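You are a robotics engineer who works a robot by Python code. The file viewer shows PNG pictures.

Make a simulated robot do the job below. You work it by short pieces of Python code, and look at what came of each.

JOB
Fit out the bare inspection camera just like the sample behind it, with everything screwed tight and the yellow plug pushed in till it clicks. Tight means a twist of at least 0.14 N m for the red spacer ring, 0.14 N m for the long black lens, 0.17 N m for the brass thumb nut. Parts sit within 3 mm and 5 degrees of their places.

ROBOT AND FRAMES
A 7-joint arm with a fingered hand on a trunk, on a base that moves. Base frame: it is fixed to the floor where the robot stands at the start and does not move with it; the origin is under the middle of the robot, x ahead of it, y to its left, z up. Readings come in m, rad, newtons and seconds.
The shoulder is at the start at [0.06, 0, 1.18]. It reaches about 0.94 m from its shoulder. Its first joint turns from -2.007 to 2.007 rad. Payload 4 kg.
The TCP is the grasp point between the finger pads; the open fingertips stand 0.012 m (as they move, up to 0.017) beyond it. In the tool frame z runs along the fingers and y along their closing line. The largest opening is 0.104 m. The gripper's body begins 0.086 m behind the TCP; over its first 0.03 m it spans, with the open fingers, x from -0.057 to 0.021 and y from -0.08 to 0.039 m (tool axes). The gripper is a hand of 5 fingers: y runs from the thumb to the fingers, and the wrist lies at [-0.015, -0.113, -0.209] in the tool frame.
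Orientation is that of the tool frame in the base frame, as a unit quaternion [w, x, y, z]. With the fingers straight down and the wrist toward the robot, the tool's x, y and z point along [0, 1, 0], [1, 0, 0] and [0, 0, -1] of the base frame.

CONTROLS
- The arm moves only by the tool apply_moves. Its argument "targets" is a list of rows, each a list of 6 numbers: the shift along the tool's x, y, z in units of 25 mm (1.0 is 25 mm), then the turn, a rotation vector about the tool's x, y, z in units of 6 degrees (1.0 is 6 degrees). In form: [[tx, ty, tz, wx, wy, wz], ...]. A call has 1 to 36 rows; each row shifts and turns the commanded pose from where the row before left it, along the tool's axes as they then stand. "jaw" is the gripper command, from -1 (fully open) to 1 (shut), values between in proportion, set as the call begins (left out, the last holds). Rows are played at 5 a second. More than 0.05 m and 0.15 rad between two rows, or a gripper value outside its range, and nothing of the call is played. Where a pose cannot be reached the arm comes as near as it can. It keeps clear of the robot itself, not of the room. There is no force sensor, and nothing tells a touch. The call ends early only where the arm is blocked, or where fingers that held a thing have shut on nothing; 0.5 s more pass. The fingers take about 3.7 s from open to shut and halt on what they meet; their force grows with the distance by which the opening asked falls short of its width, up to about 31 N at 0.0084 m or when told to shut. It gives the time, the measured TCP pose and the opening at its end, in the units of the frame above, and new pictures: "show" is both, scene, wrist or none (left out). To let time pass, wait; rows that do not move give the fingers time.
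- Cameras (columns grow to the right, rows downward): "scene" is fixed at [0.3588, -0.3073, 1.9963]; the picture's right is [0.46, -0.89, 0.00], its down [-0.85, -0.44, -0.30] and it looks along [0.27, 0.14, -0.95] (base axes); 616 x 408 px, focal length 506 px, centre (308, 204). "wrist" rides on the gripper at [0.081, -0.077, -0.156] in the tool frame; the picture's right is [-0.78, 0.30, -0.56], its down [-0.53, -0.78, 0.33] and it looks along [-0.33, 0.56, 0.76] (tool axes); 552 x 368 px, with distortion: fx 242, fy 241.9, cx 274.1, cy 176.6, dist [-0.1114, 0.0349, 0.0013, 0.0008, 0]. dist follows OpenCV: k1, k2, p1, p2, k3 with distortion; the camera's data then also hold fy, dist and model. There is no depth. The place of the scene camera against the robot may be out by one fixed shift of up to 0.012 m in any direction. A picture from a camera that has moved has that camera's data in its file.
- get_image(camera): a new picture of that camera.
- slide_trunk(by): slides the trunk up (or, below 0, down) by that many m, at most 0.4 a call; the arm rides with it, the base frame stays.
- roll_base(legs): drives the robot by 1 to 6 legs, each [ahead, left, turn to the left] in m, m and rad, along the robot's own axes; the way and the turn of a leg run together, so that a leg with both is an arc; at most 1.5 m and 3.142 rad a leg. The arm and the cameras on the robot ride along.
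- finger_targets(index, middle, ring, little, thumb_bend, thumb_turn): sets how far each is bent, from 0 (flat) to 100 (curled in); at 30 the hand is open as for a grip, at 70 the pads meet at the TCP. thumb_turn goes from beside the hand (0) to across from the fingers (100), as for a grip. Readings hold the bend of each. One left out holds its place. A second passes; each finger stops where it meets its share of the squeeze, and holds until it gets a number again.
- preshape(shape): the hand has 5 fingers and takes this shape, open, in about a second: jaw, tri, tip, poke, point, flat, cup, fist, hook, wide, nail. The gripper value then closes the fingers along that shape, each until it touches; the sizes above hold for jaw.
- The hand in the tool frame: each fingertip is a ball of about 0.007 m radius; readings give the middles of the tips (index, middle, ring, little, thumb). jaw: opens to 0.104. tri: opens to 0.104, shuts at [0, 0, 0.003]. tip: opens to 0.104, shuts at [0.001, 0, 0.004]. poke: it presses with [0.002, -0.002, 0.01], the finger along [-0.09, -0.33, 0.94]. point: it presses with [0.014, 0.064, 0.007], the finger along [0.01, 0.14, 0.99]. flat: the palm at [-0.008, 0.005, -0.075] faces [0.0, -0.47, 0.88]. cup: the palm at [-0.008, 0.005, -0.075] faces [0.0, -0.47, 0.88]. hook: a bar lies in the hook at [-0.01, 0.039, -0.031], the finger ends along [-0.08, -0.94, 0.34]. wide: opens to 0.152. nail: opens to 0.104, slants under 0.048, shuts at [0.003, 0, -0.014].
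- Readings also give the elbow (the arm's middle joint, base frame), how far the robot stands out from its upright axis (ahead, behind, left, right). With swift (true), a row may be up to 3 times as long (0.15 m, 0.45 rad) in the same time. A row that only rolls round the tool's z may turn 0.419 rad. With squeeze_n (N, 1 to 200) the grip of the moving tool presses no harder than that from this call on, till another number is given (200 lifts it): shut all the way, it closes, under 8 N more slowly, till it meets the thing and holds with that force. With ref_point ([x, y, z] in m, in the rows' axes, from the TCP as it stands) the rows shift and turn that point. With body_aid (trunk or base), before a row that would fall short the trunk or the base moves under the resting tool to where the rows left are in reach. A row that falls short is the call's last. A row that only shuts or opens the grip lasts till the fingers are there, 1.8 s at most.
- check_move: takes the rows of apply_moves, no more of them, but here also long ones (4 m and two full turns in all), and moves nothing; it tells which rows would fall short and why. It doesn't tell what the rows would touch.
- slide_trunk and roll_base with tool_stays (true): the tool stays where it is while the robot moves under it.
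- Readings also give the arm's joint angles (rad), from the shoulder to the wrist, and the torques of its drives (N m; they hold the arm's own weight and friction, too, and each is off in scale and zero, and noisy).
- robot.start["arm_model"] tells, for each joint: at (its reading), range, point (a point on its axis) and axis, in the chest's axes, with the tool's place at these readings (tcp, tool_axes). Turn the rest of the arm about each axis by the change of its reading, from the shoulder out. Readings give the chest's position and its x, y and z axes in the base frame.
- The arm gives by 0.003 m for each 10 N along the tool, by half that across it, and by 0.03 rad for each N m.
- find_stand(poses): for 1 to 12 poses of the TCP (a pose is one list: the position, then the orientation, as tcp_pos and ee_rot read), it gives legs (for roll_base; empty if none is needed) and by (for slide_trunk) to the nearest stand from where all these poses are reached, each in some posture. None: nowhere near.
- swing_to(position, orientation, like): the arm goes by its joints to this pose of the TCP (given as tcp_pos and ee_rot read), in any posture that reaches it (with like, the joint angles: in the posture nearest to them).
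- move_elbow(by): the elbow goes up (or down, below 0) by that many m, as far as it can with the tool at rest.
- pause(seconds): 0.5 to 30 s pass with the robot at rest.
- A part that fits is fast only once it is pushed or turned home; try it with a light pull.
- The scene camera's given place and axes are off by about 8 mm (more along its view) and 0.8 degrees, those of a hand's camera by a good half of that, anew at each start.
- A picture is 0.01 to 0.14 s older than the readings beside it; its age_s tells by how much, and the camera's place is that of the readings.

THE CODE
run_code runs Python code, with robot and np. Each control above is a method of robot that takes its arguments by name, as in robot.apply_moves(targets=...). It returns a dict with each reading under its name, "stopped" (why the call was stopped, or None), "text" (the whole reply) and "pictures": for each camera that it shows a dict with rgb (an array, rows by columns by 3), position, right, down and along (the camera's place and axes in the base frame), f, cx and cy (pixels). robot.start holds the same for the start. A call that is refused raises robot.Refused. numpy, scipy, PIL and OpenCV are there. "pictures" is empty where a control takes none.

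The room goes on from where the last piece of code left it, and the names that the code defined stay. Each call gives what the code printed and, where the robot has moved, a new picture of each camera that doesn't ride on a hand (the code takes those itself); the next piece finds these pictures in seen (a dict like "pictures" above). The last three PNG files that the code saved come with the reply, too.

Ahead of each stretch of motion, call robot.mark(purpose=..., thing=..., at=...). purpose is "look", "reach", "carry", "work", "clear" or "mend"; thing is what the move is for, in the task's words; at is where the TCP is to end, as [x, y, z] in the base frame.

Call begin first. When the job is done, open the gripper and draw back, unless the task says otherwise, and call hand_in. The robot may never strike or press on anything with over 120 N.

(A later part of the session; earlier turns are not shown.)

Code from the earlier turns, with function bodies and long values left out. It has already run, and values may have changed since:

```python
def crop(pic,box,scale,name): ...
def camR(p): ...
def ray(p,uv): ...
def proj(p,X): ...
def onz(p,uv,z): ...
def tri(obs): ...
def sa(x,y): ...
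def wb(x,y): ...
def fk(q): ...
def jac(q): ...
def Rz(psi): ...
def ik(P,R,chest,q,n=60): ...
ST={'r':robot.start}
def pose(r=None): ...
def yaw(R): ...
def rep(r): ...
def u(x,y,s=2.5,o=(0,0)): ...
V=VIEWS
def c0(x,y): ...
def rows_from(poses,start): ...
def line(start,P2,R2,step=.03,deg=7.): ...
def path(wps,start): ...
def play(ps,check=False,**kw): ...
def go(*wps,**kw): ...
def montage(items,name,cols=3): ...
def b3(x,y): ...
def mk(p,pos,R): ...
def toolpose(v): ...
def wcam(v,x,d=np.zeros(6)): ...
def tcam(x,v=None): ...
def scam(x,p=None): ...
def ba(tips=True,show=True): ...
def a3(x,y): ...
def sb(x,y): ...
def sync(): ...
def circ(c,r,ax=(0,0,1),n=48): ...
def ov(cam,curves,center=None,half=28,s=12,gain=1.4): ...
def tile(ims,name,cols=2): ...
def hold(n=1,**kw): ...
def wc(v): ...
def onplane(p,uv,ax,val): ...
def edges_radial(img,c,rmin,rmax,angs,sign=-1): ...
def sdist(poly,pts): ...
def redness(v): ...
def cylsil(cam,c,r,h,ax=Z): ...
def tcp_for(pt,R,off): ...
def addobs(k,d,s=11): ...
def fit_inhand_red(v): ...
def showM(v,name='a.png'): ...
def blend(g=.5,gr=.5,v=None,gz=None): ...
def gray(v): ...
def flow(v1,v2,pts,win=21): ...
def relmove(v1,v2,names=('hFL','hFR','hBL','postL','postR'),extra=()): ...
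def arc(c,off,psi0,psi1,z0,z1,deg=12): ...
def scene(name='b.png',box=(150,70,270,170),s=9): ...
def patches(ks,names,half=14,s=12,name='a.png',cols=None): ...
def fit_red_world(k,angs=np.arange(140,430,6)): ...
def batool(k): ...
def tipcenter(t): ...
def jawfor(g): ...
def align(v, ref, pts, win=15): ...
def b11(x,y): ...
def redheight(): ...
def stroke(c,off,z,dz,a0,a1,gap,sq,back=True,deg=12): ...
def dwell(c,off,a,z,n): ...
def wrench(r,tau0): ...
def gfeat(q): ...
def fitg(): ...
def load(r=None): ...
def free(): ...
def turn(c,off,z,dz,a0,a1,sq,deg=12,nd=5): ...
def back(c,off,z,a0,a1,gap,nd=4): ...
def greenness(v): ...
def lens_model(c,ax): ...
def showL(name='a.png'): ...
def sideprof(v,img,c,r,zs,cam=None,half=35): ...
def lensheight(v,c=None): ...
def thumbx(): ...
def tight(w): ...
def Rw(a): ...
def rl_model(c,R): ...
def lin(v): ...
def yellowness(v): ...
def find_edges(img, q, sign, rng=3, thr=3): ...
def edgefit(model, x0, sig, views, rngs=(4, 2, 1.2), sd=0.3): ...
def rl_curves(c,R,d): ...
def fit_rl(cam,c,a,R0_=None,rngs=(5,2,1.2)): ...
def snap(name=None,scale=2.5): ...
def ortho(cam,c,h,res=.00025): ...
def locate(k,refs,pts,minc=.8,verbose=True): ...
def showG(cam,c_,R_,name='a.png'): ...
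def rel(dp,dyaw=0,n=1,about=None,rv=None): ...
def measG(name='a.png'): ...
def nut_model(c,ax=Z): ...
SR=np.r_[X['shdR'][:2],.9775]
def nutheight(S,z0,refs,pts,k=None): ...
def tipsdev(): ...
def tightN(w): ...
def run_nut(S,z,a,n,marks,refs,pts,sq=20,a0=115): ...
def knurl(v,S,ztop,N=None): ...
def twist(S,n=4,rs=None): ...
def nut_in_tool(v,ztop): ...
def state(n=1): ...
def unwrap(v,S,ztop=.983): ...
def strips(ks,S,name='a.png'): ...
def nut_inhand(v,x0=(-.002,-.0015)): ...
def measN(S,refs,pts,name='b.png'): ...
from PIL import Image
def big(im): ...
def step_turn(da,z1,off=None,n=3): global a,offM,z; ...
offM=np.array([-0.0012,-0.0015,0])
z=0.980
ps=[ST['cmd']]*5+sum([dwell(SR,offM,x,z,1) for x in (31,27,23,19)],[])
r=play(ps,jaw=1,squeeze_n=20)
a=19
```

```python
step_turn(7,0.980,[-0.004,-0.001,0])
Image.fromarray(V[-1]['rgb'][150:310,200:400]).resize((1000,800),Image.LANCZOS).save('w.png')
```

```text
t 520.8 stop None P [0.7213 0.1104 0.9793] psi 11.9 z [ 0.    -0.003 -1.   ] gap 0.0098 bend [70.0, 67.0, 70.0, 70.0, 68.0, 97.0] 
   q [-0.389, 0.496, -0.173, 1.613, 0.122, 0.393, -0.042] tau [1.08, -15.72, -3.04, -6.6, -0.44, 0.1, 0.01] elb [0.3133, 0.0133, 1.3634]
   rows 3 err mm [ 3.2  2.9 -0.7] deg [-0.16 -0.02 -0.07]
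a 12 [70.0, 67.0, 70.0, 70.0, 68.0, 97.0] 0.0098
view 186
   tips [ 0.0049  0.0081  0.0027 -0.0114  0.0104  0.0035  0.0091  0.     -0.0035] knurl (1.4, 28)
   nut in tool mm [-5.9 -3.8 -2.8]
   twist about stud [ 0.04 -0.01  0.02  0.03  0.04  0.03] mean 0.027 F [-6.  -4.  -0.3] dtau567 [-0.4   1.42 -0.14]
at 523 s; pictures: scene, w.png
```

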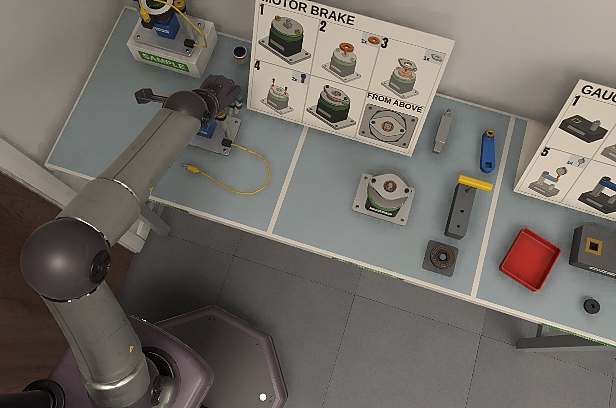

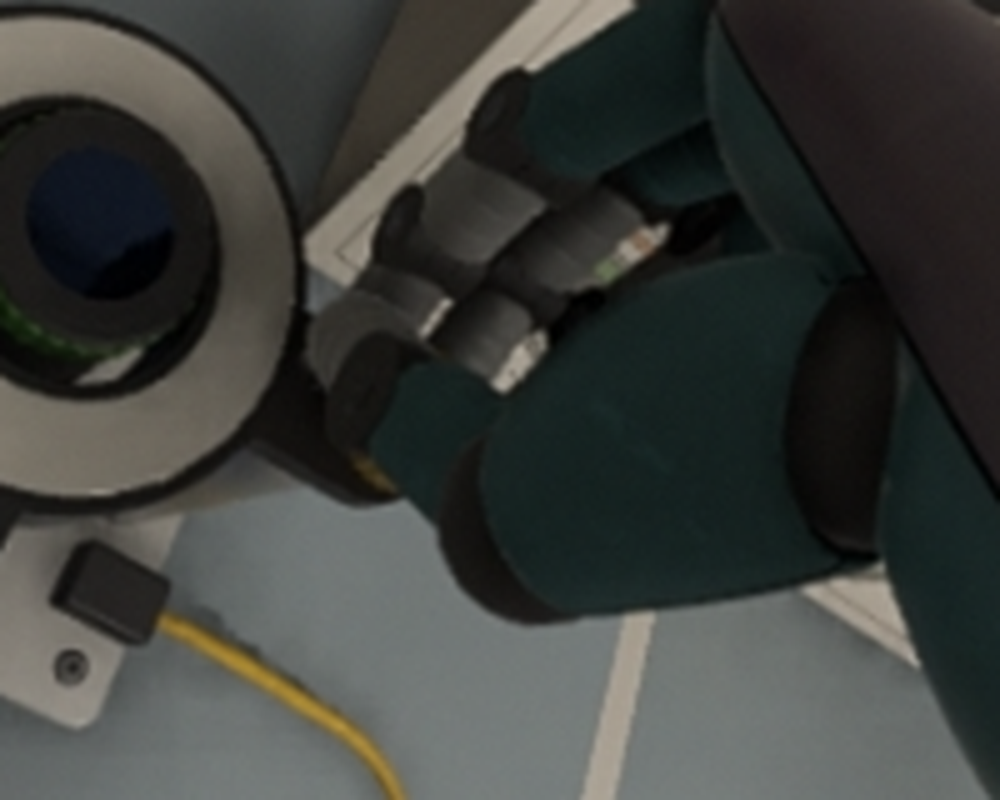

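```python
robot.mark(purpose="mend",thing="brass thumb nut",at=[0.718,0.105,0.982])
r=robot.preshape(shape='tri'); rep(r); ST['r']=r
o0=offM.copy(); offM=np.array([-0.002,-0.0012,0]); z0=z; z=0.982
ps=[]
n=4
for i in range(1,n+1):
    s=i/n
    ps+=dwell(SR,o0+(offM-o0)*s,a+(35-a)*s,z0+(0.986-z0)*min(1,2*s),1)
ps+=[ps[-1]]*3+dwell(SR,offM,35,0.985,1)+dwell(SR,offM,35,0.984,1)+dwell(SR,offM,35,0.983,1)+dwell(SR,offM,35,z,1)
r=play(ps,jaw=jawfor(.028),squeeze_n=200); a=35
state(1)
Image.fromarray(V[-1]['rgb'][150:310,200:400]).resize((1000,800),Image.LANCZOS).save('w.png')
strips([171,172,182,184,len(V)-1],SR)
```

```text
t 524.2 stop None P [0.7197 0.1072 0.9793] psi 11.9 z [-0.001 -0.004 -1.   ] gap 0.0972 bend [33.0, 34.0, 94.0, 94.0, 31.0, 98.0] 
   q [-0.387, 0.494, -0.173, 1.614, 0.122, 0.394, -0.044] tau [-0.86, -15.15, -1.58, -8.47, 0.01, -0.75, 0.16] elb [0.3128, 0.0132, 1.3674]
t 527.0 stop None P [0.7173 0.1057 0.9808] psi 34.8 z [-0.004 -0.003 -1.   ] gap 0.0281 bend [59.0, 60.0, 95.0, 96.0, 59.0, 100.0] 
   q [0.021, 0.529, 0.255, 1.566, 0.291, 0.487, -0.663] tau [-0.04, -16.52, 0.76, -7.68, 0.37, -0.72, 0.08] elb [0.334, -0.0554, 1.3578]
   rows 11 err mm [-0.5  0.  -1.2] deg [-0.15  0.21 -0.18]
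view 187
   tips [ 0.0089  0.021   0.0041 -0.0079  0.0207  0.0039  0.0005 -0.0222  0.0036] knurl (4.1, 765)
   nut in tool mm [-2.  -1.  -1.8]
   twist about stud [-0.06] mean -0.061 F [0.1 0.1 0.4] dtau567 [ 0.05 -0.09 -0.06]
at 527 s; pictures: scene, w.png, a.png
```

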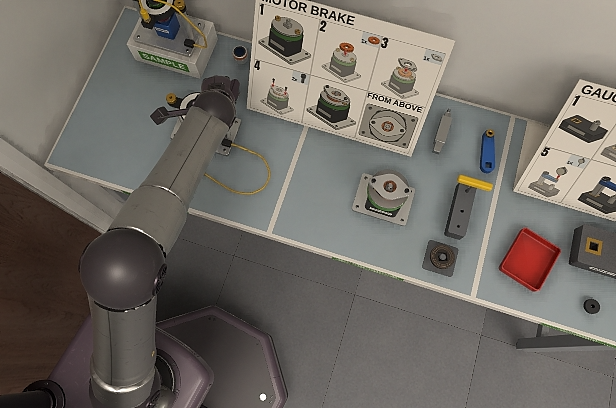

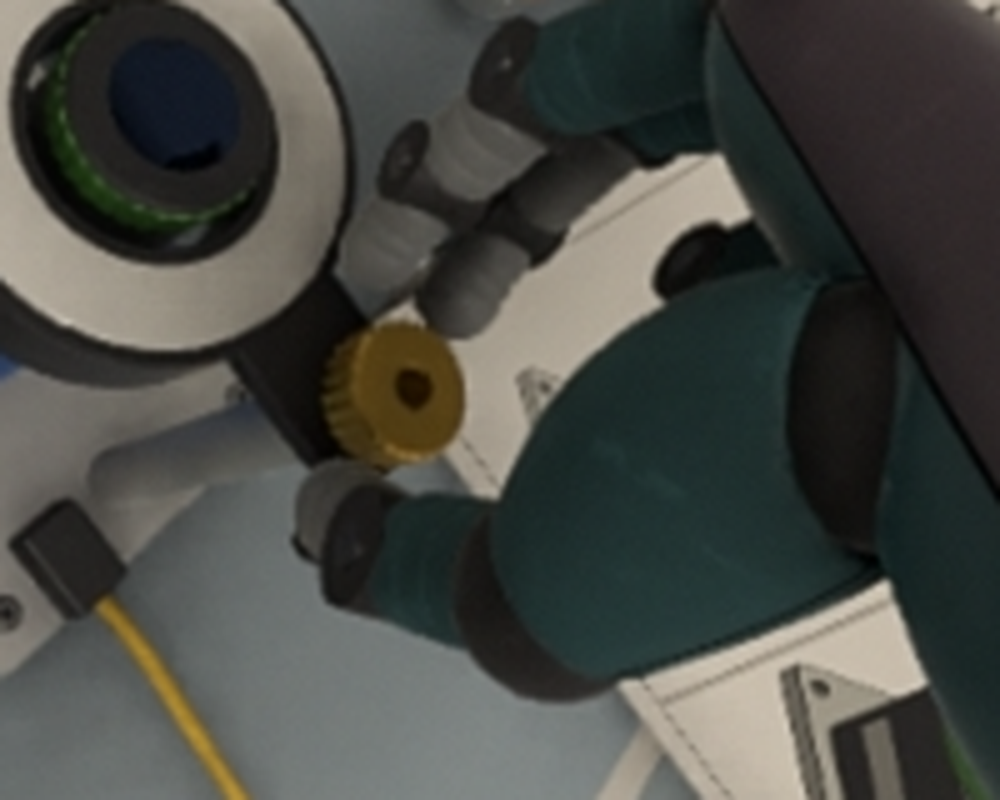

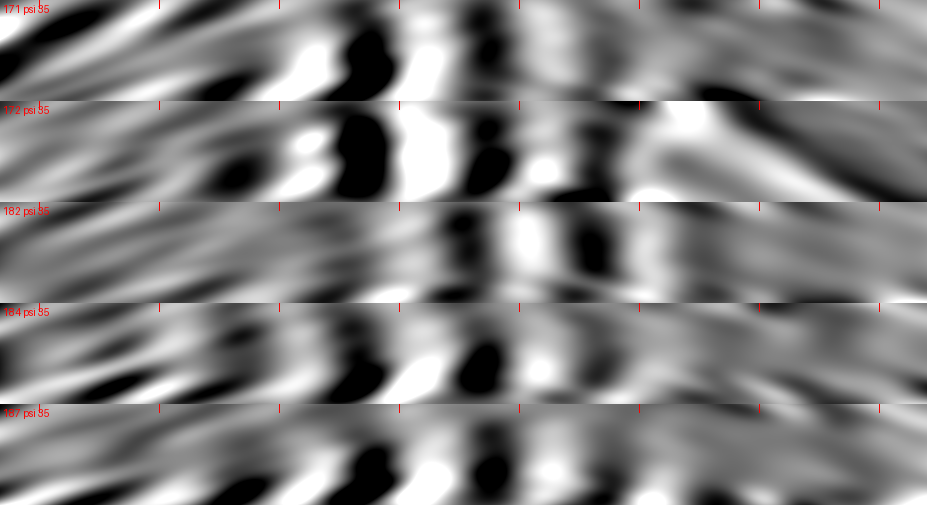

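```python
robot.mark(purpose="work",thing="brass thumb nut",at=[0.718,0.105,0.982])
ps=[ST['cmd']]*3+sum([dwell(SR,offM,x,z,1) for x in (33,30,27,24,21,18,15)],[])
r=play(ps,jaw=1,squeeze_n=200); a=15
state(3)
Image.fromarray(V[-1]['rgb'][150:310,200:400]).resize((1000,800),Image.LANCZOS).save('w.png')
```

```text
t 530.4 stop None P [0.7217 0.111  0.9826] psi 15.1 z [ 0.003  0.008 -1.   ] gap 0.0012 bend [67.0, 68.0, 100.0, 100.0, 72.0, 98.0] 
   q [-0.307, 0.489, -0.086, 1.609, 0.154, 0.396, -0.138] tau [4.29, -16.72, -6.09, -5.24, -1.15, 0.69, -0.17] elb [0.3133, -0.0042, 1.3665]
   rows 10 err mm [3.1 5.4 0.6] deg [ 0.43 -0.19  0.11]
view 188
   tips [ 0.0092  0.0081  0.0052 -0.0078  0.0087  0.0042  0.01    0.002  -0.0018] knurl (10.5, 516)
   nut in tool mm [-6.6 -5.5 -0.4]
   twist about stud [0.17 0.08 0.13] mean 0.124 F [ -8.1 -11.5   3.2] dtau567 [-1.24  1.61 -0.33]
at 531 s; pictures: scene, w.png
```

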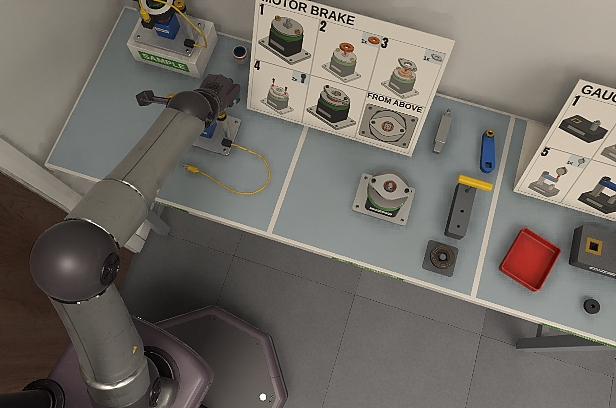

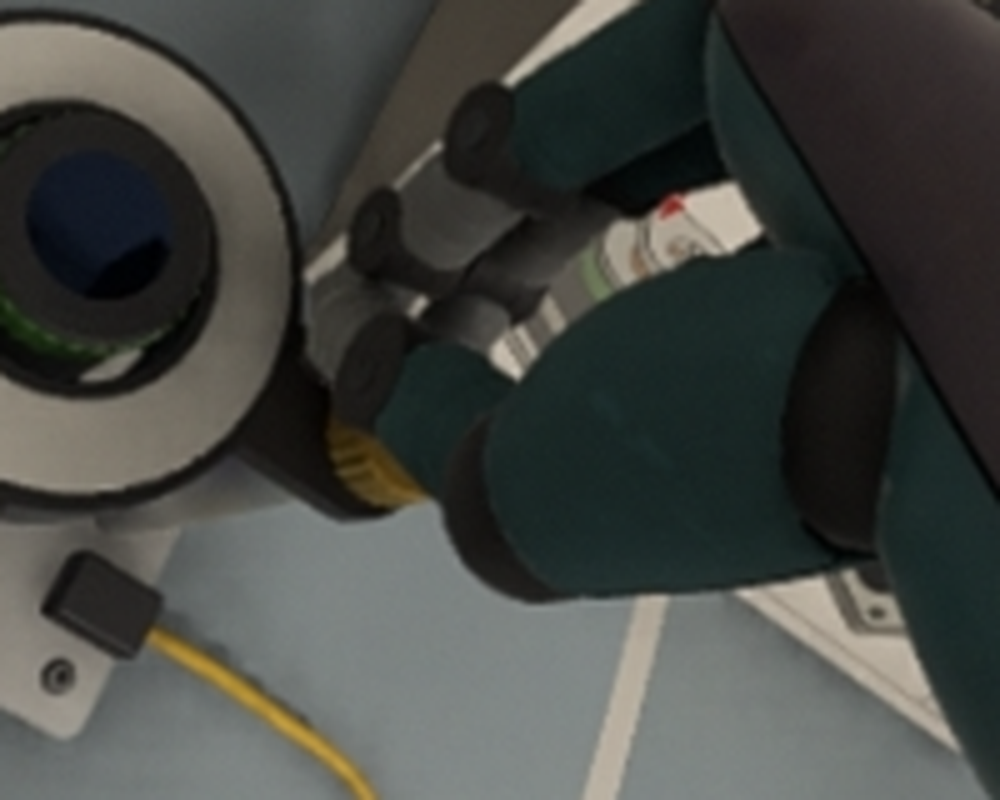

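```python
robot.mark(purpose="mend",thing="brass thumb nut",at=[0.719,0.105,0.9815])
o0=offM.copy(); offM=np.array([-0.0003,-0.0015,0]); z=0.9815
ps=[ST['cmd']]*4
n=7
for i in range(1,n+1):
    s=i/n
    ps+=dwell(SR,o0+(offM-o0)*s,a+(65-a)*s,z,1)
r=play(ps,jaw=jawfor(.028),squeeze_n=200); a=65
state(1)
robot.mark(purpose="work",thing="brass thumb nut",at=[0.719,0.105,0.9815])
ps=[ST['cmd']]*4+sum([dwell(SR,offM,x,z,1) for x in (62,59,56,53,50,47,44)],[])
r=play(ps,jaw=1,squeeze_n=18); a=44
state(4)
Image.fromarray(V[-1]['rgb'][150:310,200:400]).resize((1000,800),Image.LANCZOS).save('w.png')
strips([171,184,187,len(V)-2,len(V)-1],SR)
```

```text
t 535.8 stop None P [0.7201 0.104  0.9818] psi 64.7 z [-0.005  0.003 -1.   ] gap 0.0275 bend [59.0, 59.0, 95.0, 96.0, 59.0, 100.0] 
   q [0.222, 0.686, 0.485, 1.37, 0.335, 0.813, -1.208] tau [-0.8, -17.64, 2.06, -7.54, 0.55, -0.37, 0.19] elb [0.3746, -0.1003, 1.3314]
   rows 11 err mm [ 1.8 -0.8  0.3] deg [ 0.19  0.31 -0.29]
view 189
   tips [ 0.0088  0.0217  0.004  -0.0091  0.0225  0.0033 -0.0002 -0.023   0.0026] knurl (13.3, 542)
   nut in tool mm [-0.1 -2.8 -1.4]
   twist about stud [0.08] mean 0.081 F [ 0.2 -0.  -0.5] dtau567 [-0.09 -0.11  0.06]
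t 539.2 stop None P [0.7189 0.1065 0.981 ] psi 44.1 z [-0.006  0.002 -1.   ] gap 0.0097 bend [68.0, 66.0, 100.0, 100.0, 63.0, 100.0] 
   q [0.112, 0.576, 0.347, 1.511, 0.339, 0.578, -0.873] tau [1.01, -17.24, -0.48, -9.02, 0.15, -1.5, 0.12] elb [0.3486, -0.0694, 1.3542]
   rows 11 err mm [ 0.1  1.9 -0.5] deg [0.13 0.32 0.1 ]
view 190
   tips [ 0.0079  0.0088  0.0049 -0.0089  0.0122  0.0038 -0.0031 -0.0177  0.0022] knurl (11.3, 560)
   nut in tool mm [-1.8 -2.1 -2.1]
   twist about stud [0.17 0.13 0.06 0.05] mean 0.103 F [ 2.5 -1.6  0.1] dtau567 [-0.21 -0.69 -0.03]
at 541 s; pictures: scene, w.png, a.png
```

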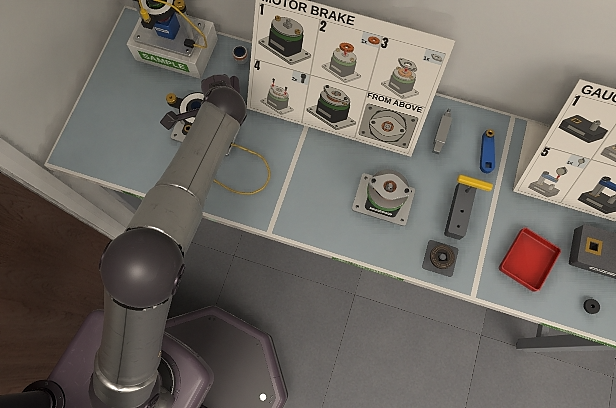

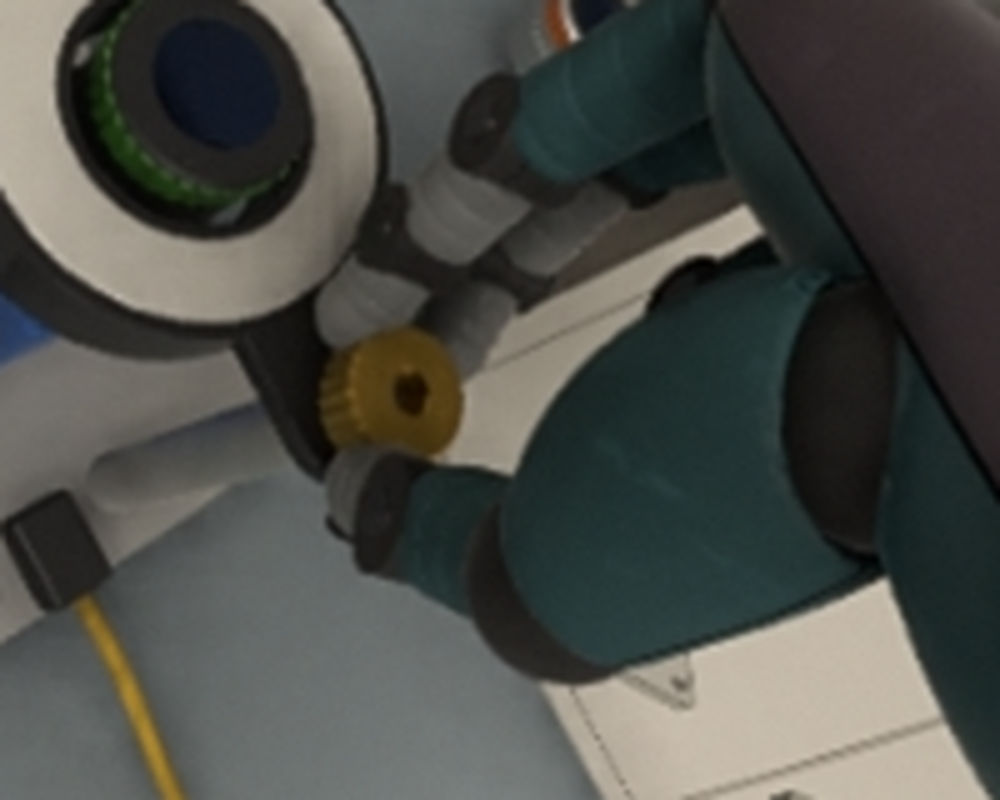

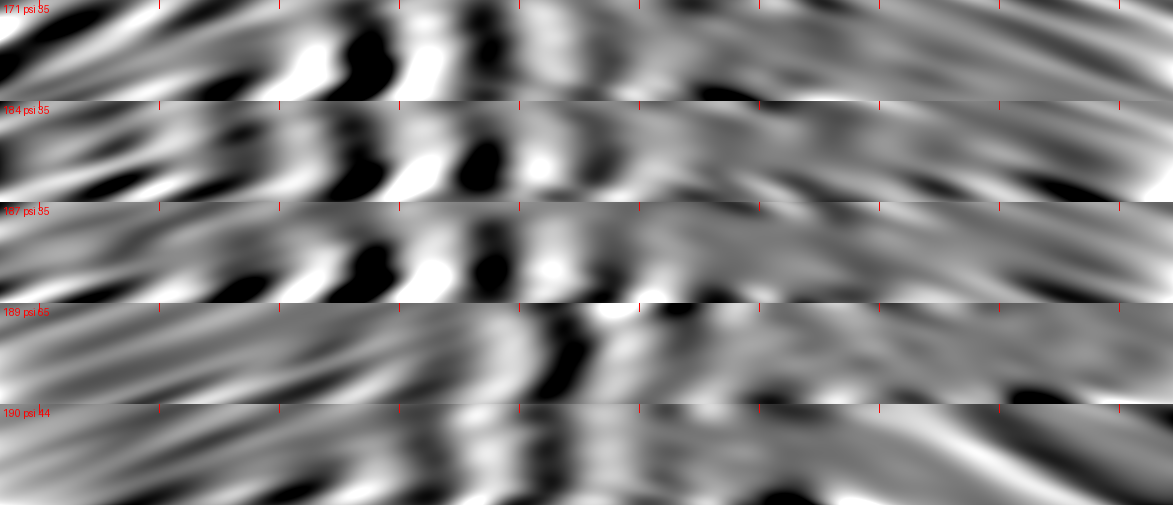

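```python
def step_turn(da,z1,off=None,n=3,nr=4,**kw):
    global a,z,offM
    o0=np.array(offM,float); o1=o0 if off is None else np.array(off,float)
    ps=[]
    for i in range(1,n+1):
        s=i/n
        ps+=dwell(SR,o0+(o1-o0)*s,a-da*s,z+(z1-z)*s,1)
    r=play(ps,**kw)
    a=a-da; z=z1; offM=o1
    state(nr)
step_turn(10,0.9815,[0.0002,-0.0015,0],n=4,jaw=1,squeeze_n=23)
Image.fromarray(V[-1]['rgb'][150:310,200:400]).resize((1000,800),Image.LANCZOS).save('w.png')
strips([187,190,len(V)-1],SR)
```

```text
t 542.0 stop None P [0.7202 0.1057 0.982 ] psi 34.1 z [-0.009  0.    -1.   ] gap 0.0087 bend [67.0, 68.0, 100.0, 100.0, 63.0, 100.0] 
   q [0.005, 0.534, 0.23, 1.555, 0.304, 0.492, -0.661] tau [0.97, -16.59, -1.2, -8.63, -0.03, -1.32, 0.21] elb [0.3412, -0.0497, 1.3609]
   rows 4 err mm [0.9 1.7 0.5] deg [0.01 0.51 0.05]
view 191
   tips [ 0.0072  0.0102  0.0038 -0.0084  0.0093  0.0034 -0.0006 -0.0166  0.003 ] knurl (1.9, 823)
   nut in tool mm [-0.4 -2.2 -1.6]
   twist about stud [0.25 0.19 0.14 0.19] mean 0.192 F [ 2.1 -2.3 -0.2] dtau567 [-0.3  -0.62  0.04]
at 543 s; pictures: scene, w.png, a.png
```

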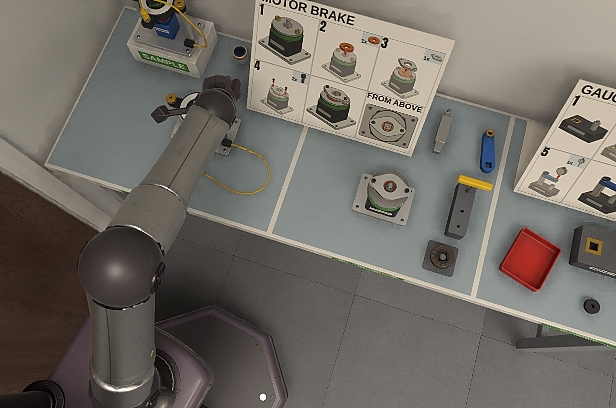

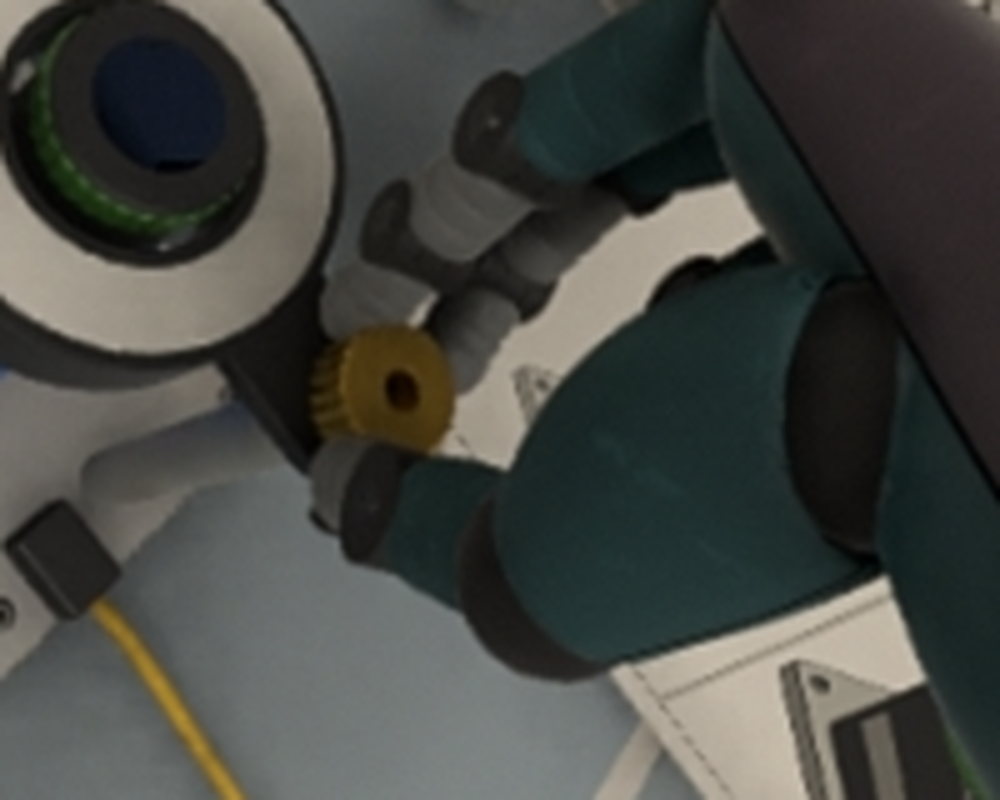

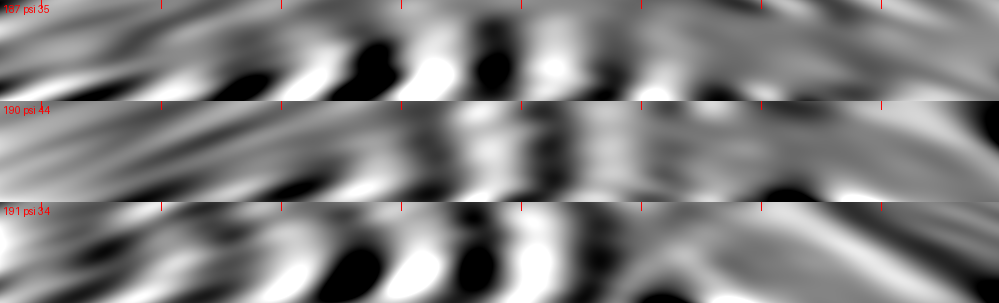

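```python
step_turn(7,0.9815,[0.0002,-0.0015,0],n=3,nr=5,jaw=1,squeeze_n=27)
Image.fromarray(V[-1]['rgb'][150:310,200:400]).resize((1000,800),Image.LANCZOS).save('w.png')
strips([187,190,191,len(V)-1],SR)
```

```text
t 544.6 stop None P [0.7218 0.0991 0.9801] psi 26.7 z [-0.001  0.003 -1.   ] gap 0.0065 bend [64.0, 71.0, 100.0, 100.0, 63.0, 100.0] 
   q [-0.089, 0.508, 0.127, 1.588, 0.267, 0.438, -0.492] tau [-4.16, -16.4, 2.75, -7.93, 0.92, -0.56, 0.37] elb [0.3274, -0.034, 1.3645]
   rows 3 err mm [ 2.5 -4.7 -1.4] deg [ 0.16  0.04 -0.34]
view 192
   tips [ 0.0117  0.0119  0.005  -0.0093  0.0058  0.0011  0.0007 -0.0145  0.0034] knurl (0.1, 602)
   nut in tool mm [ 4.9 -1.3 -2.2]
   twist about stud [ 0.01  0.03 -0.04  0.05  0.02] mean 0.014 F [-1.2  4.8  0.6] dtau567 [0.65 0.26 0.23]
at 547 s; pictures: scene, w.png, a.png
```

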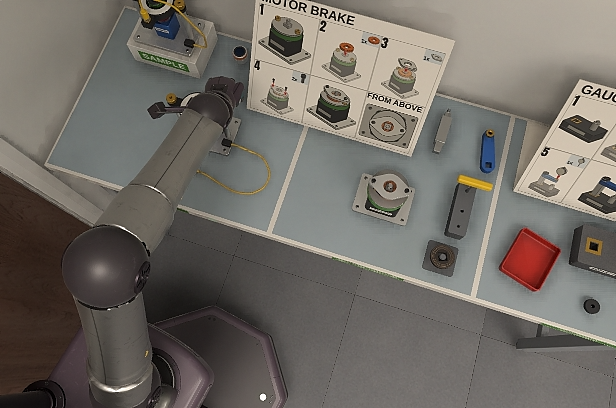

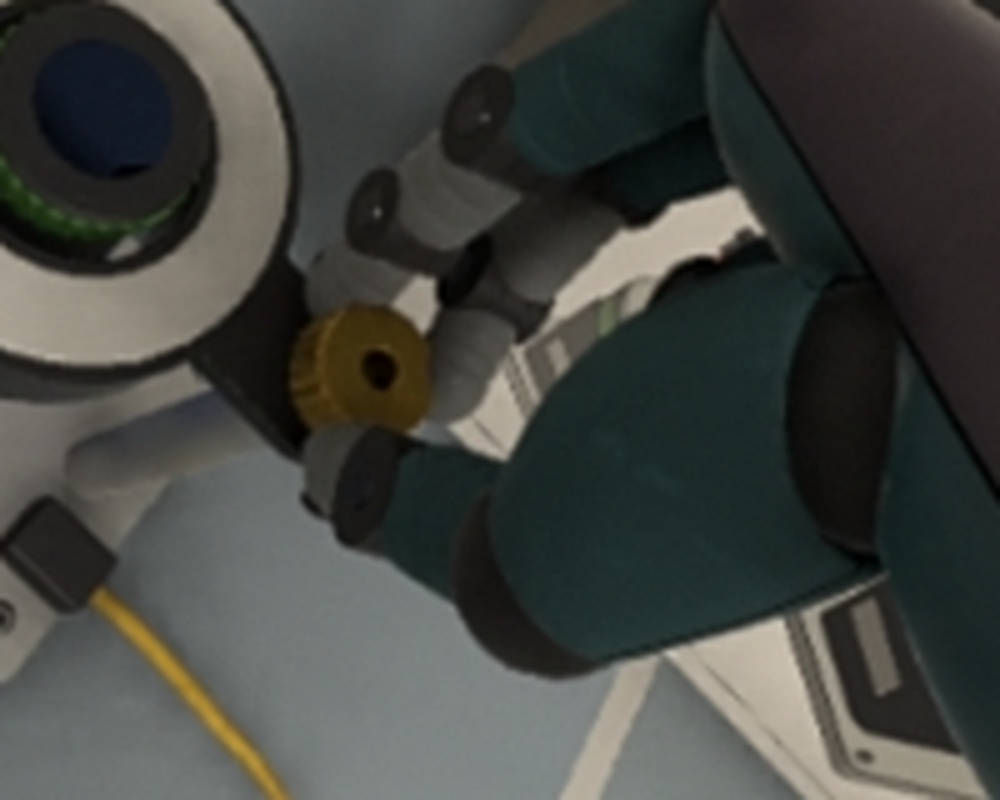

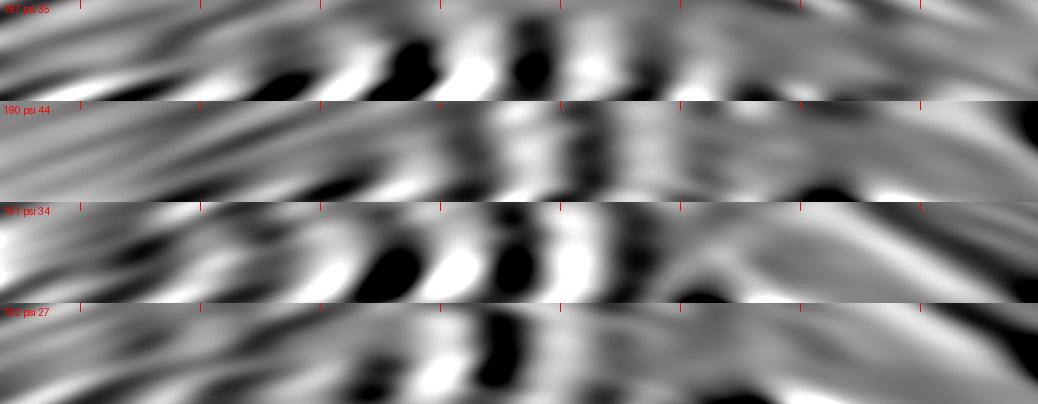

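```python
step_turn(12,0.9815,[-0.0025,-0.0015,0],n=5,nr=4,jaw=1,squeeze_n=26)
Image.fromarray(V[-1]['rgb'][150:310,200:400]).resize((1000,800),Image.LANCZOS).save('w.png')
strips([187,190,191,192,len(V)-1],SR)
```

```text
t 548.1 stop None P [0.7197 0.1023 0.9823] psi 14.7 z [ 0.003 -0.002 -1.   ] gap 0.0067 bend [65.0, 70.0, 100.0, 100.0, 63.0, 100.0] 
   q [-0.323, 0.489, -0.115, 1.616, 0.162, 0.393, -0.147] tau [-4.71, -17.18, 2.58, -10.09, 1.1, -1.19, 0.49] elb [0.3163, 0.0012, 1.3688]
   rows 5 err mm [ 1.  -3.8  0.8] deg [-0.14 -0.18 -0.3 ]
view 193
   tips [ 0.0113  0.0118  0.0046 -0.0095  0.0076  0.0031 -0.0028 -0.0146  0.0025] knurl (14.9, 1182)
   nut in tool mm [ 2.6 -1.  -0.9]
   twist about stud [ 0.03 -0.03 -0.01  0.07] mean 0.015 F [-0.4  8.   2.2] dtau567 [ 1.1  -0.33  0.35]
at 550 s; pictures: scene, w.png, a.png
```

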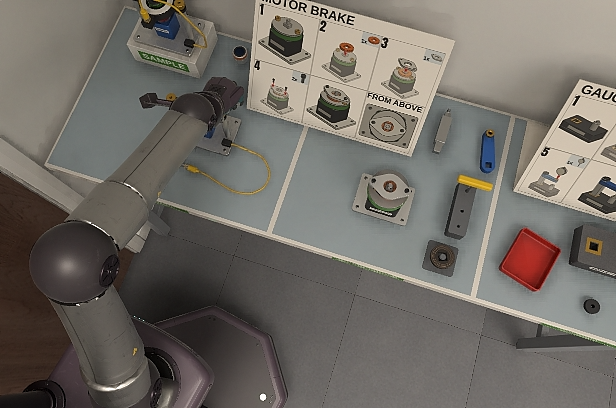

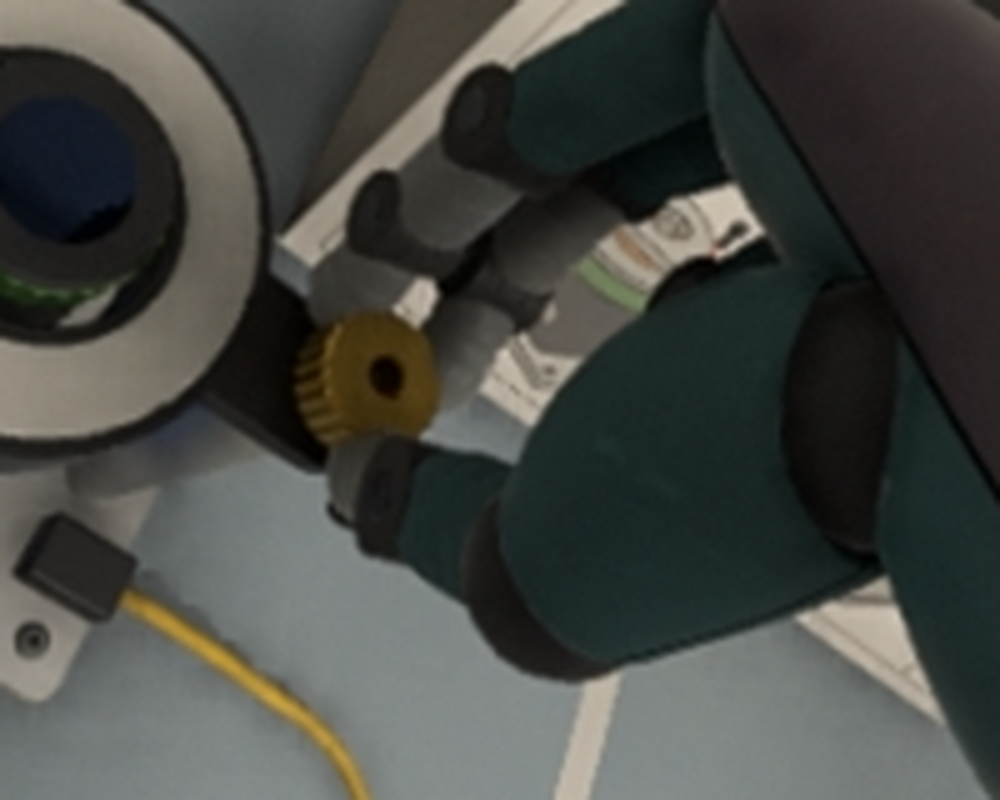

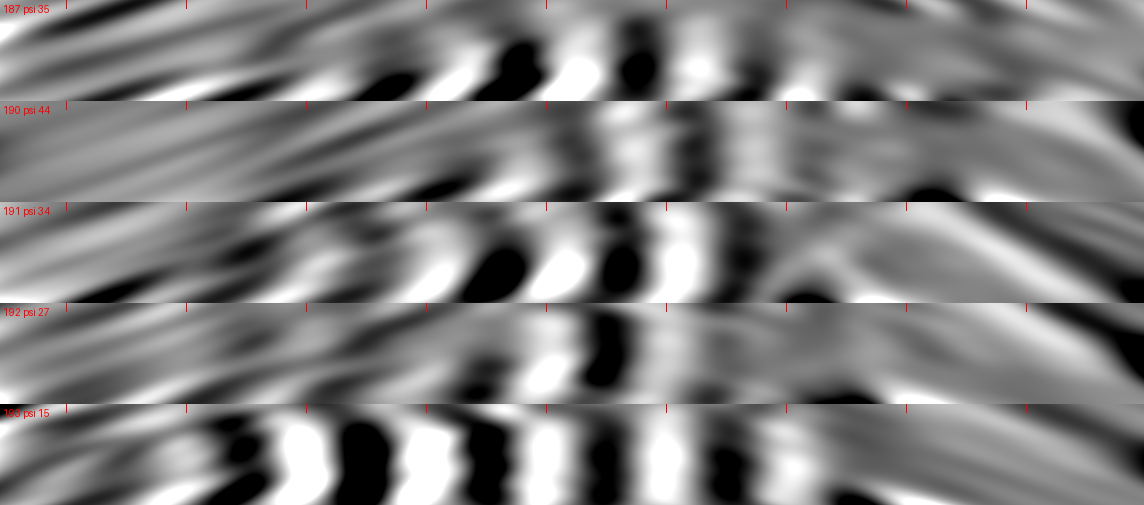

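```python
robot.mark(purpose="work",thing="brass thumb nut",at=[0.719,0.105,0.9815])
o0=offM.copy(); offM=np.array([-0.0006,-0.0015,0]); z=0.9815
ps=[ST['cmd']]*3
n=6
for i in range(1,n+1):
    s=i/n
    ps+=dwell(SR,o0+(offM-o0)*s,a+(55-a)*s,z,1)
r=play(ps,jaw=jawfor(.028),squeeze_n=200); a=55
state(1)
ps=[ST['cmd']]*4+sum([dwell(SR,offM,x,z,1) for x in (52,49,46,43,40,37,35)],[])
r=play(ps,jaw=1,squeeze_n=18); a=35
state(2)
step_turn(10,0.9815,None,n=4,nr=10,jaw=1,squeeze_n=23)
Image.fromarray(V[-1]['rgb'][150:310,200:400]).resize((1000,800),Image.LANCZOS).save('w.png')
strips([193,len(V)-3,len(V)-2,len(V)-1],SR)
```

```text
t 552.6 stop None P [0.7189 0.1053 0.982 ] psi 55.2 z [ 0.001  0.002 -1.   ] gap 0.0295 bend [59.0, 60.0, 95.0, 96.0, 58.0, 100.0] 
   q [0.202, 0.635, 0.456, 1.445, 0.33, 0.689, -1.058] tau [0.16, -16.1, 1.97, -7.91, 0.6, -0.34, 0.12] elb [0.3625, -0.0928, 1.3417]
   rows 9 err mm [0.6 0.4 0.5] deg [ 0.11 -0.03  0.2 ]
view 194
   tips [ 0.009   0.0212  0.0054 -0.009   0.0221  0.0029  0.0005 -0.022   0.0025] knurl (14.9, 1142)
   nut in tool mm [ 0.2 -2.2 -0.9]
   twist about stud [-0.02] mean -0.023 F [ 0.   0.3 -0.2] dtau567 [ 0.06  0.03 -0.02]
t 556.3 stop None P [0.7188 0.1058 0.9818] psi 35.0 z [-0.005  0.003 -1.   ] gap 0.0091 bend [69.0, 67.0, 100.0, 100.0, 62.0, 100.0] 
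   q [0.03, 0.539, 0.264, 1.553, 0.291, 0.494, -0.668] tau [0.93, -15.45, -1.54, -7.68, -0.23, -1.07, 0.14] elb [0.34, -0.0547, 1.3614]
   rows 11 err mm [-0.   1.1  0.3] deg [ 0.16  0.3  -0.03]
view 195
   tips [ 0.0083  0.008   0.004  -0.0098  0.0111  0.0042 -0.0033 -0.017   0.0034] knurl (0.3, 783)
   nut in tool mm [-1.  -2.3 -1.6]
   twist about stud [0.21 0.09] mean 0.151 F [ 1.8 -2.7 -2.2] dtau567 [-0.49 -0.37 -0.02]
t 558.2 stop None P [0.7208 0.1031 0.9815] psi 25.1 z [-0.005  0.003 -1.   ] gap 0.0076 bend [68.0, 66.0, 100.0, 100.0, 62.0, 100.0] 
   q [-0.113, 0.504, 0.11, 1.59, 0.232, 0.429, -0.424] tau [-0.72, -14.68, 0.07, -6.68, 0.19, -0.04, 0.26] elb [0.3271, -0.0307, 1.37]
   rows 4 err mm [ 1.8 -1.4  0. ] deg [0.18 0.29 0.07]
view 196
   tips [ 0.0096  0.0084  0.004  -0.0068  0.0113  0.0037 -0.0033 -0.017   0.0034] knurl (13.8, 649)
   nut in tool mm [ 0.3 -2.8 -1.2]
   twist about stud [ 0.16  0.11  0.04  0.06 -0.03 -0.02  0.   -0.05 -0.   -0.03] mean 0.024 F [-14.8  -0.6   1.6] dtau567 [0.15 3.08 0.08]
at 563 s; pictures: scene, w.png, a.png
```

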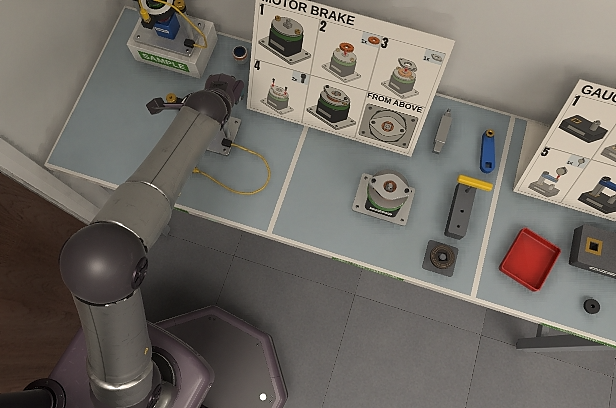

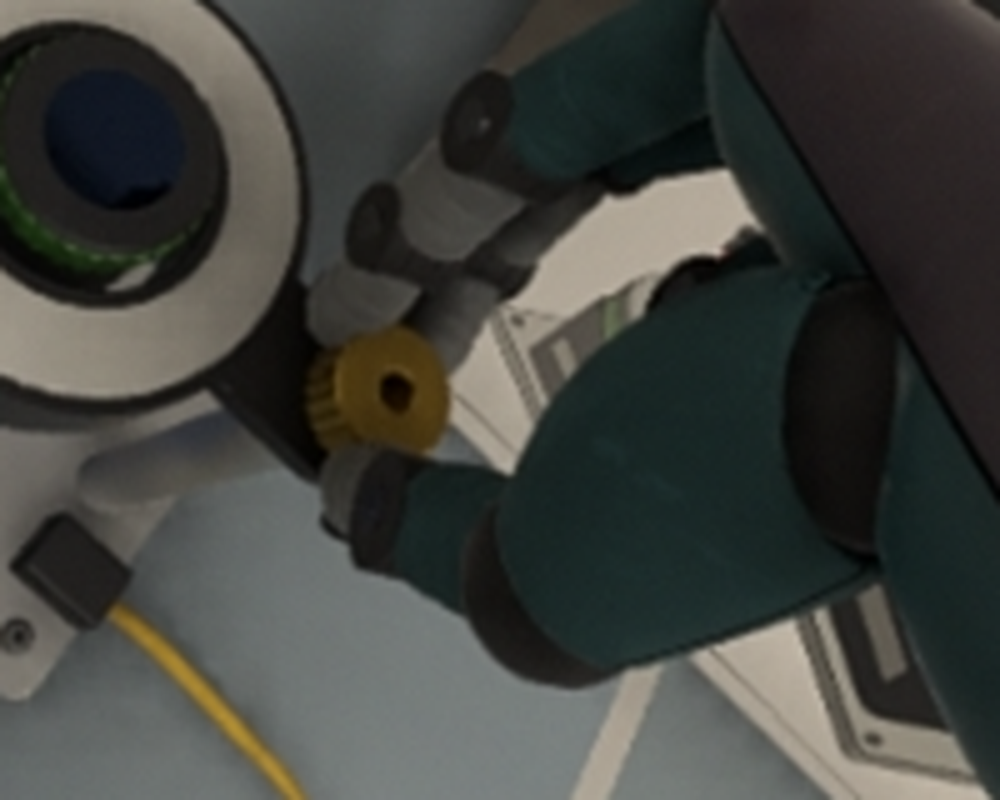

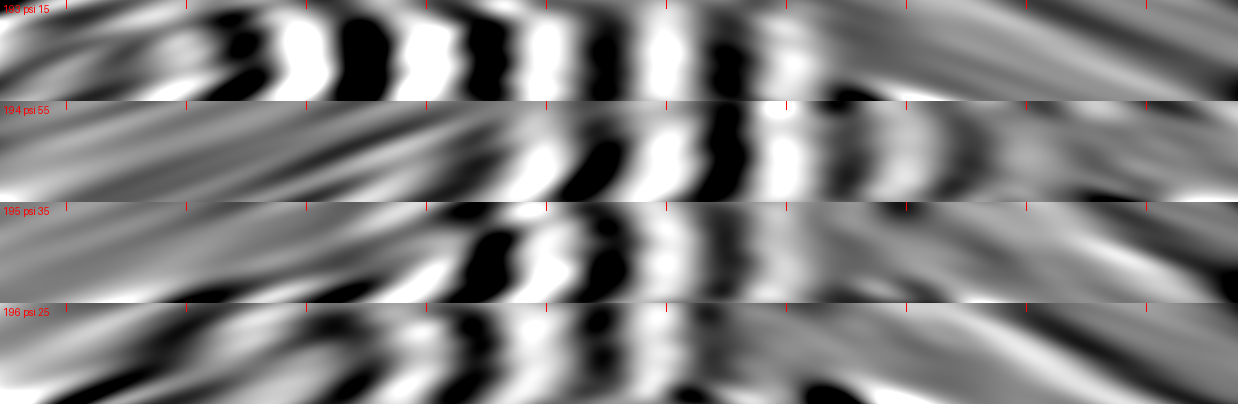

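```python
r=robot.pause(seconds=0.5); ST['r']=r; rep(r)
state(1)
Image.fromarray(V[-1]['rgb'][150:310,200:400]).resize((1000,800),Image.LANCZOS).save('w.png')
strips([193,194,196,len(V)-1],SR)
```

```text
t 563.3 stop None P [0.7262 0.1028 0.9816] psi 24.5 z [ 0.005  0.004 -1.   ] gap 0.0007 bend [68.0, 71.0, 100.0, 100.0, 74.0, 95.0] 
   q [-0.117, 0.504, 0.103, 1.587, 0.23, 0.421, -0.417] tau [-3.03, -15.63, 2.42, -1.56, 0.47, 3.31, 0.23] elb [0.3271, -0.0319, 1.3643]
view 197
   tips [ 0.0069  0.0083  0.0051 -0.0065  0.0034  0.0017  0.0152  0.0071 -0.0048] knurl (14.3, 413)
   nut in tool mm [ 3.6 -7.2 -1.1]
   twist about stud [0.] mean 0.004 F [-19.5  -0.5   2.4] dtau567 [0.26 4.04 0.09]
at 563 s; pictures: scene, w.png, a.png
```

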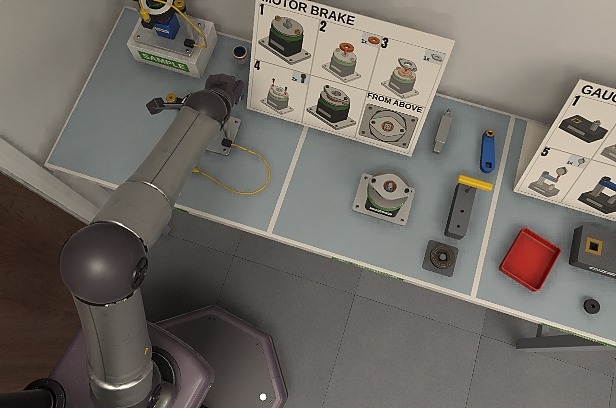

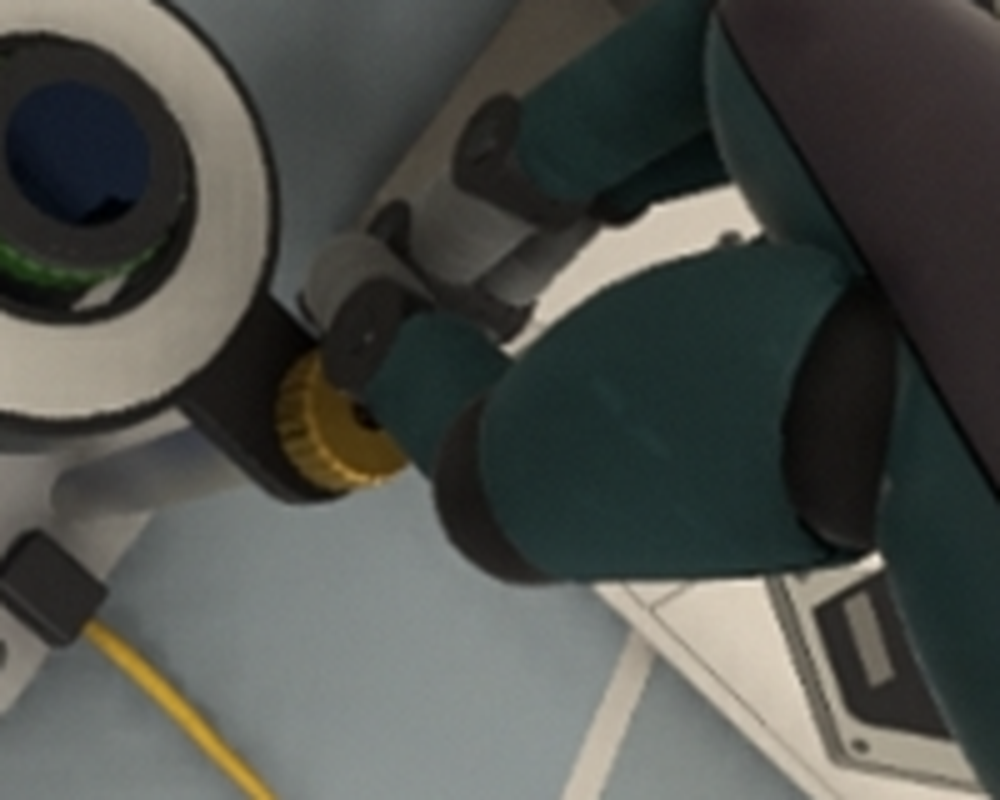

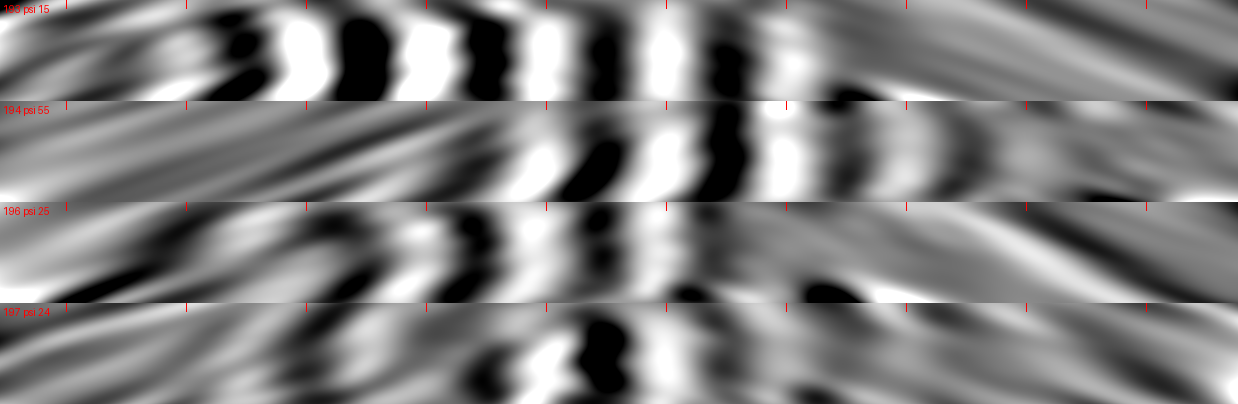

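```python
robot.mark(purpose="mend",thing="brass thumb nut",at=[0.719,0.105,0.9785])
o0=offM.copy(); offM=np.array([-0.001,-0.0012,0]); z0=z; z=0.9785
ps=[ST['cmd']]*5
n=5
for i in range(1,n+1):
    s=i/n
    ps+=dwell(SR,o0+(offM-o0)*s,a+(50-a)*s,z0+(z-z0)*s,1)
r=play(ps,jaw=jawfor(.028),squeeze_n=200); a=50
state(1)
robot.mark(purpose="work",thing="brass thumb nut",at=[0.719,0.105,0.9775])
ps=[ST['cmd']]*4+sum([dwell(SR,offM,x,z,1) for x in (47,44,41,38)],[])
r=play(ps,jaw=1,squeeze_n=18); a=38
state(1)
step_turn(9,0.9775,None,n=3,nr=1,jaw=1,squeeze_n=24)
if ST['r']['fingertips'][4][1]<-0.012:
    step_turn(9,0.977,None,n=3,nr=2,jaw=1,squeeze_n=29)
Image.fromarray(V[-1]['rgb'][150:310,200:400]).resize((1000,800),Image.LANCZOS).save('w.png')
strips([193]+list(range(198,len(V))),SR)
```

```text
t 566.7 stop None P [0.7213 0.1032 0.9808] psi 50.0 z [ 0.002  0.006 -1.   ] gap 0.0261 bend [59.0, 59.0, 95.0, 96.0, 60.0, 100.0] 
   q [0.168, 0.609, 0.407, 1.48, 0.349, 0.627, -0.991] tau [-0.77, -14.67, 0.85, -6.01, 0.22, 0.15, 0.05] elb [0.3566, -0.0836, 1.3473]
   rows 10 err mm [ 3.4 -1.7  2.3] deg [ 0.32 -0.12  0.01]
view 198
   tips [ 0.0079  0.0205  0.0043 -0.0087  0.0211  0.0042 -0.001  -0.0216  0.0027] knurl (14.1, 939)
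   nut in tool mm [ 1.  -1.9 -2.2]
   twist about stud [-0.09] mean -0.089 F [-1.6 -0.3 -3.3] dtau567 [-0.27  0.56 -0.09]
t 569.6 stop None P [0.7199 0.1046 0.98  ] psi 38.0 z [ 0.003  0.001 -1.   ] gap 0.0122 bend [68.0, 69.0, 100.0, 100.0, 63.0, 100.0] 
   q [0.058, 0.55, 0.288, 1.55, 0.326, 0.508, -0.759] tau [-2.13, -15.18, 1.15, -7.07, 0.49, -0.53, 0.27] elb [0.3423, -0.0625, 1.3566]
   rows 8 err mm [ 1.7 -0.3  1.5] deg [ 0.05 -0.15  0.05]
view 199
   tips [ 0.009   0.0105  0.0024 -0.0099  0.0095  0.0037 -0.003  -0.0163  0.0032] knurl (14.0, 787)
   nut in tool mm [-0.1 -1.4 -3.2]
   twist about stud [0.12] mean 0.116 F [ 0.4  1.8 -2.4] dtau567 [0.13 0.04 0.13]
t 570.8 stop None P [0.7198 0.105  0.9798] psi 29.2 z [ 0.003  0.005 -1.   ] gap 0.0107 bend [68.0, 69.0, 100.0, 100.0, 63.0, 100.0] 
   q [-0.059, 0.518, 0.164, 1.585, 0.283, 0.44, -0.552] tau [-1.27, -13.64, 0.6, -6.77, 0.29, -0.68, 0.25] elb [0.3337, -0.0413, 1.3624]
   rows 3 err mm [1.3 0.2 2.3] deg [ 0.3  -0.17  0.23]
view 200
   tips [ 0.0079  0.0112  0.0027 -0.0099  0.0095  0.0037 -0.0044 -0.0158  0.0018] knurl (14.7, 574)
   nut in tool mm [-0.6 -1.6 -3.8]
   twist about stud [0.12] mean 0.122 F [ 1.6  1.7 -4.5] dtau567 [0.03 0.   0.11]
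t 571.9 stop None P [0.7215 0.0998 0.9784] psi 19.9 z [ 0.003  0.005 -1.   ] gap 0.0088 bend [67.0, 71.0, 100.0, 100.0, 63.0, 100.0] 
   q [-0.209, 0.501, 0.002, 1.606, 0.222, 0.398, -0.314] tau [-5.38, -11.62, 3.87, -6.36, 1.03, -0.1, 0.43] elb [0.3263, -0.0165, 1.367]
   rows 3 err mm [ 2.8 -4.9  1.4] deg [ 0.28 -0.2  -0.05]
view 201
   tips [ 0.0102  0.0109  0.0034 -0.0079  0.0053  0.0014 -0.0028 -0.0154  0.0018] knurl (14.5, 824)
   nut in tool mm [ 4.4 -2.3 -4. ]
   twist about stud [0.02 0.03] mean 0.021 F [-0.   8.7 -6.7] dtau567 [0.9  0.68 0.31]
at 572 s; pictures: scene, w.png, a.png
```

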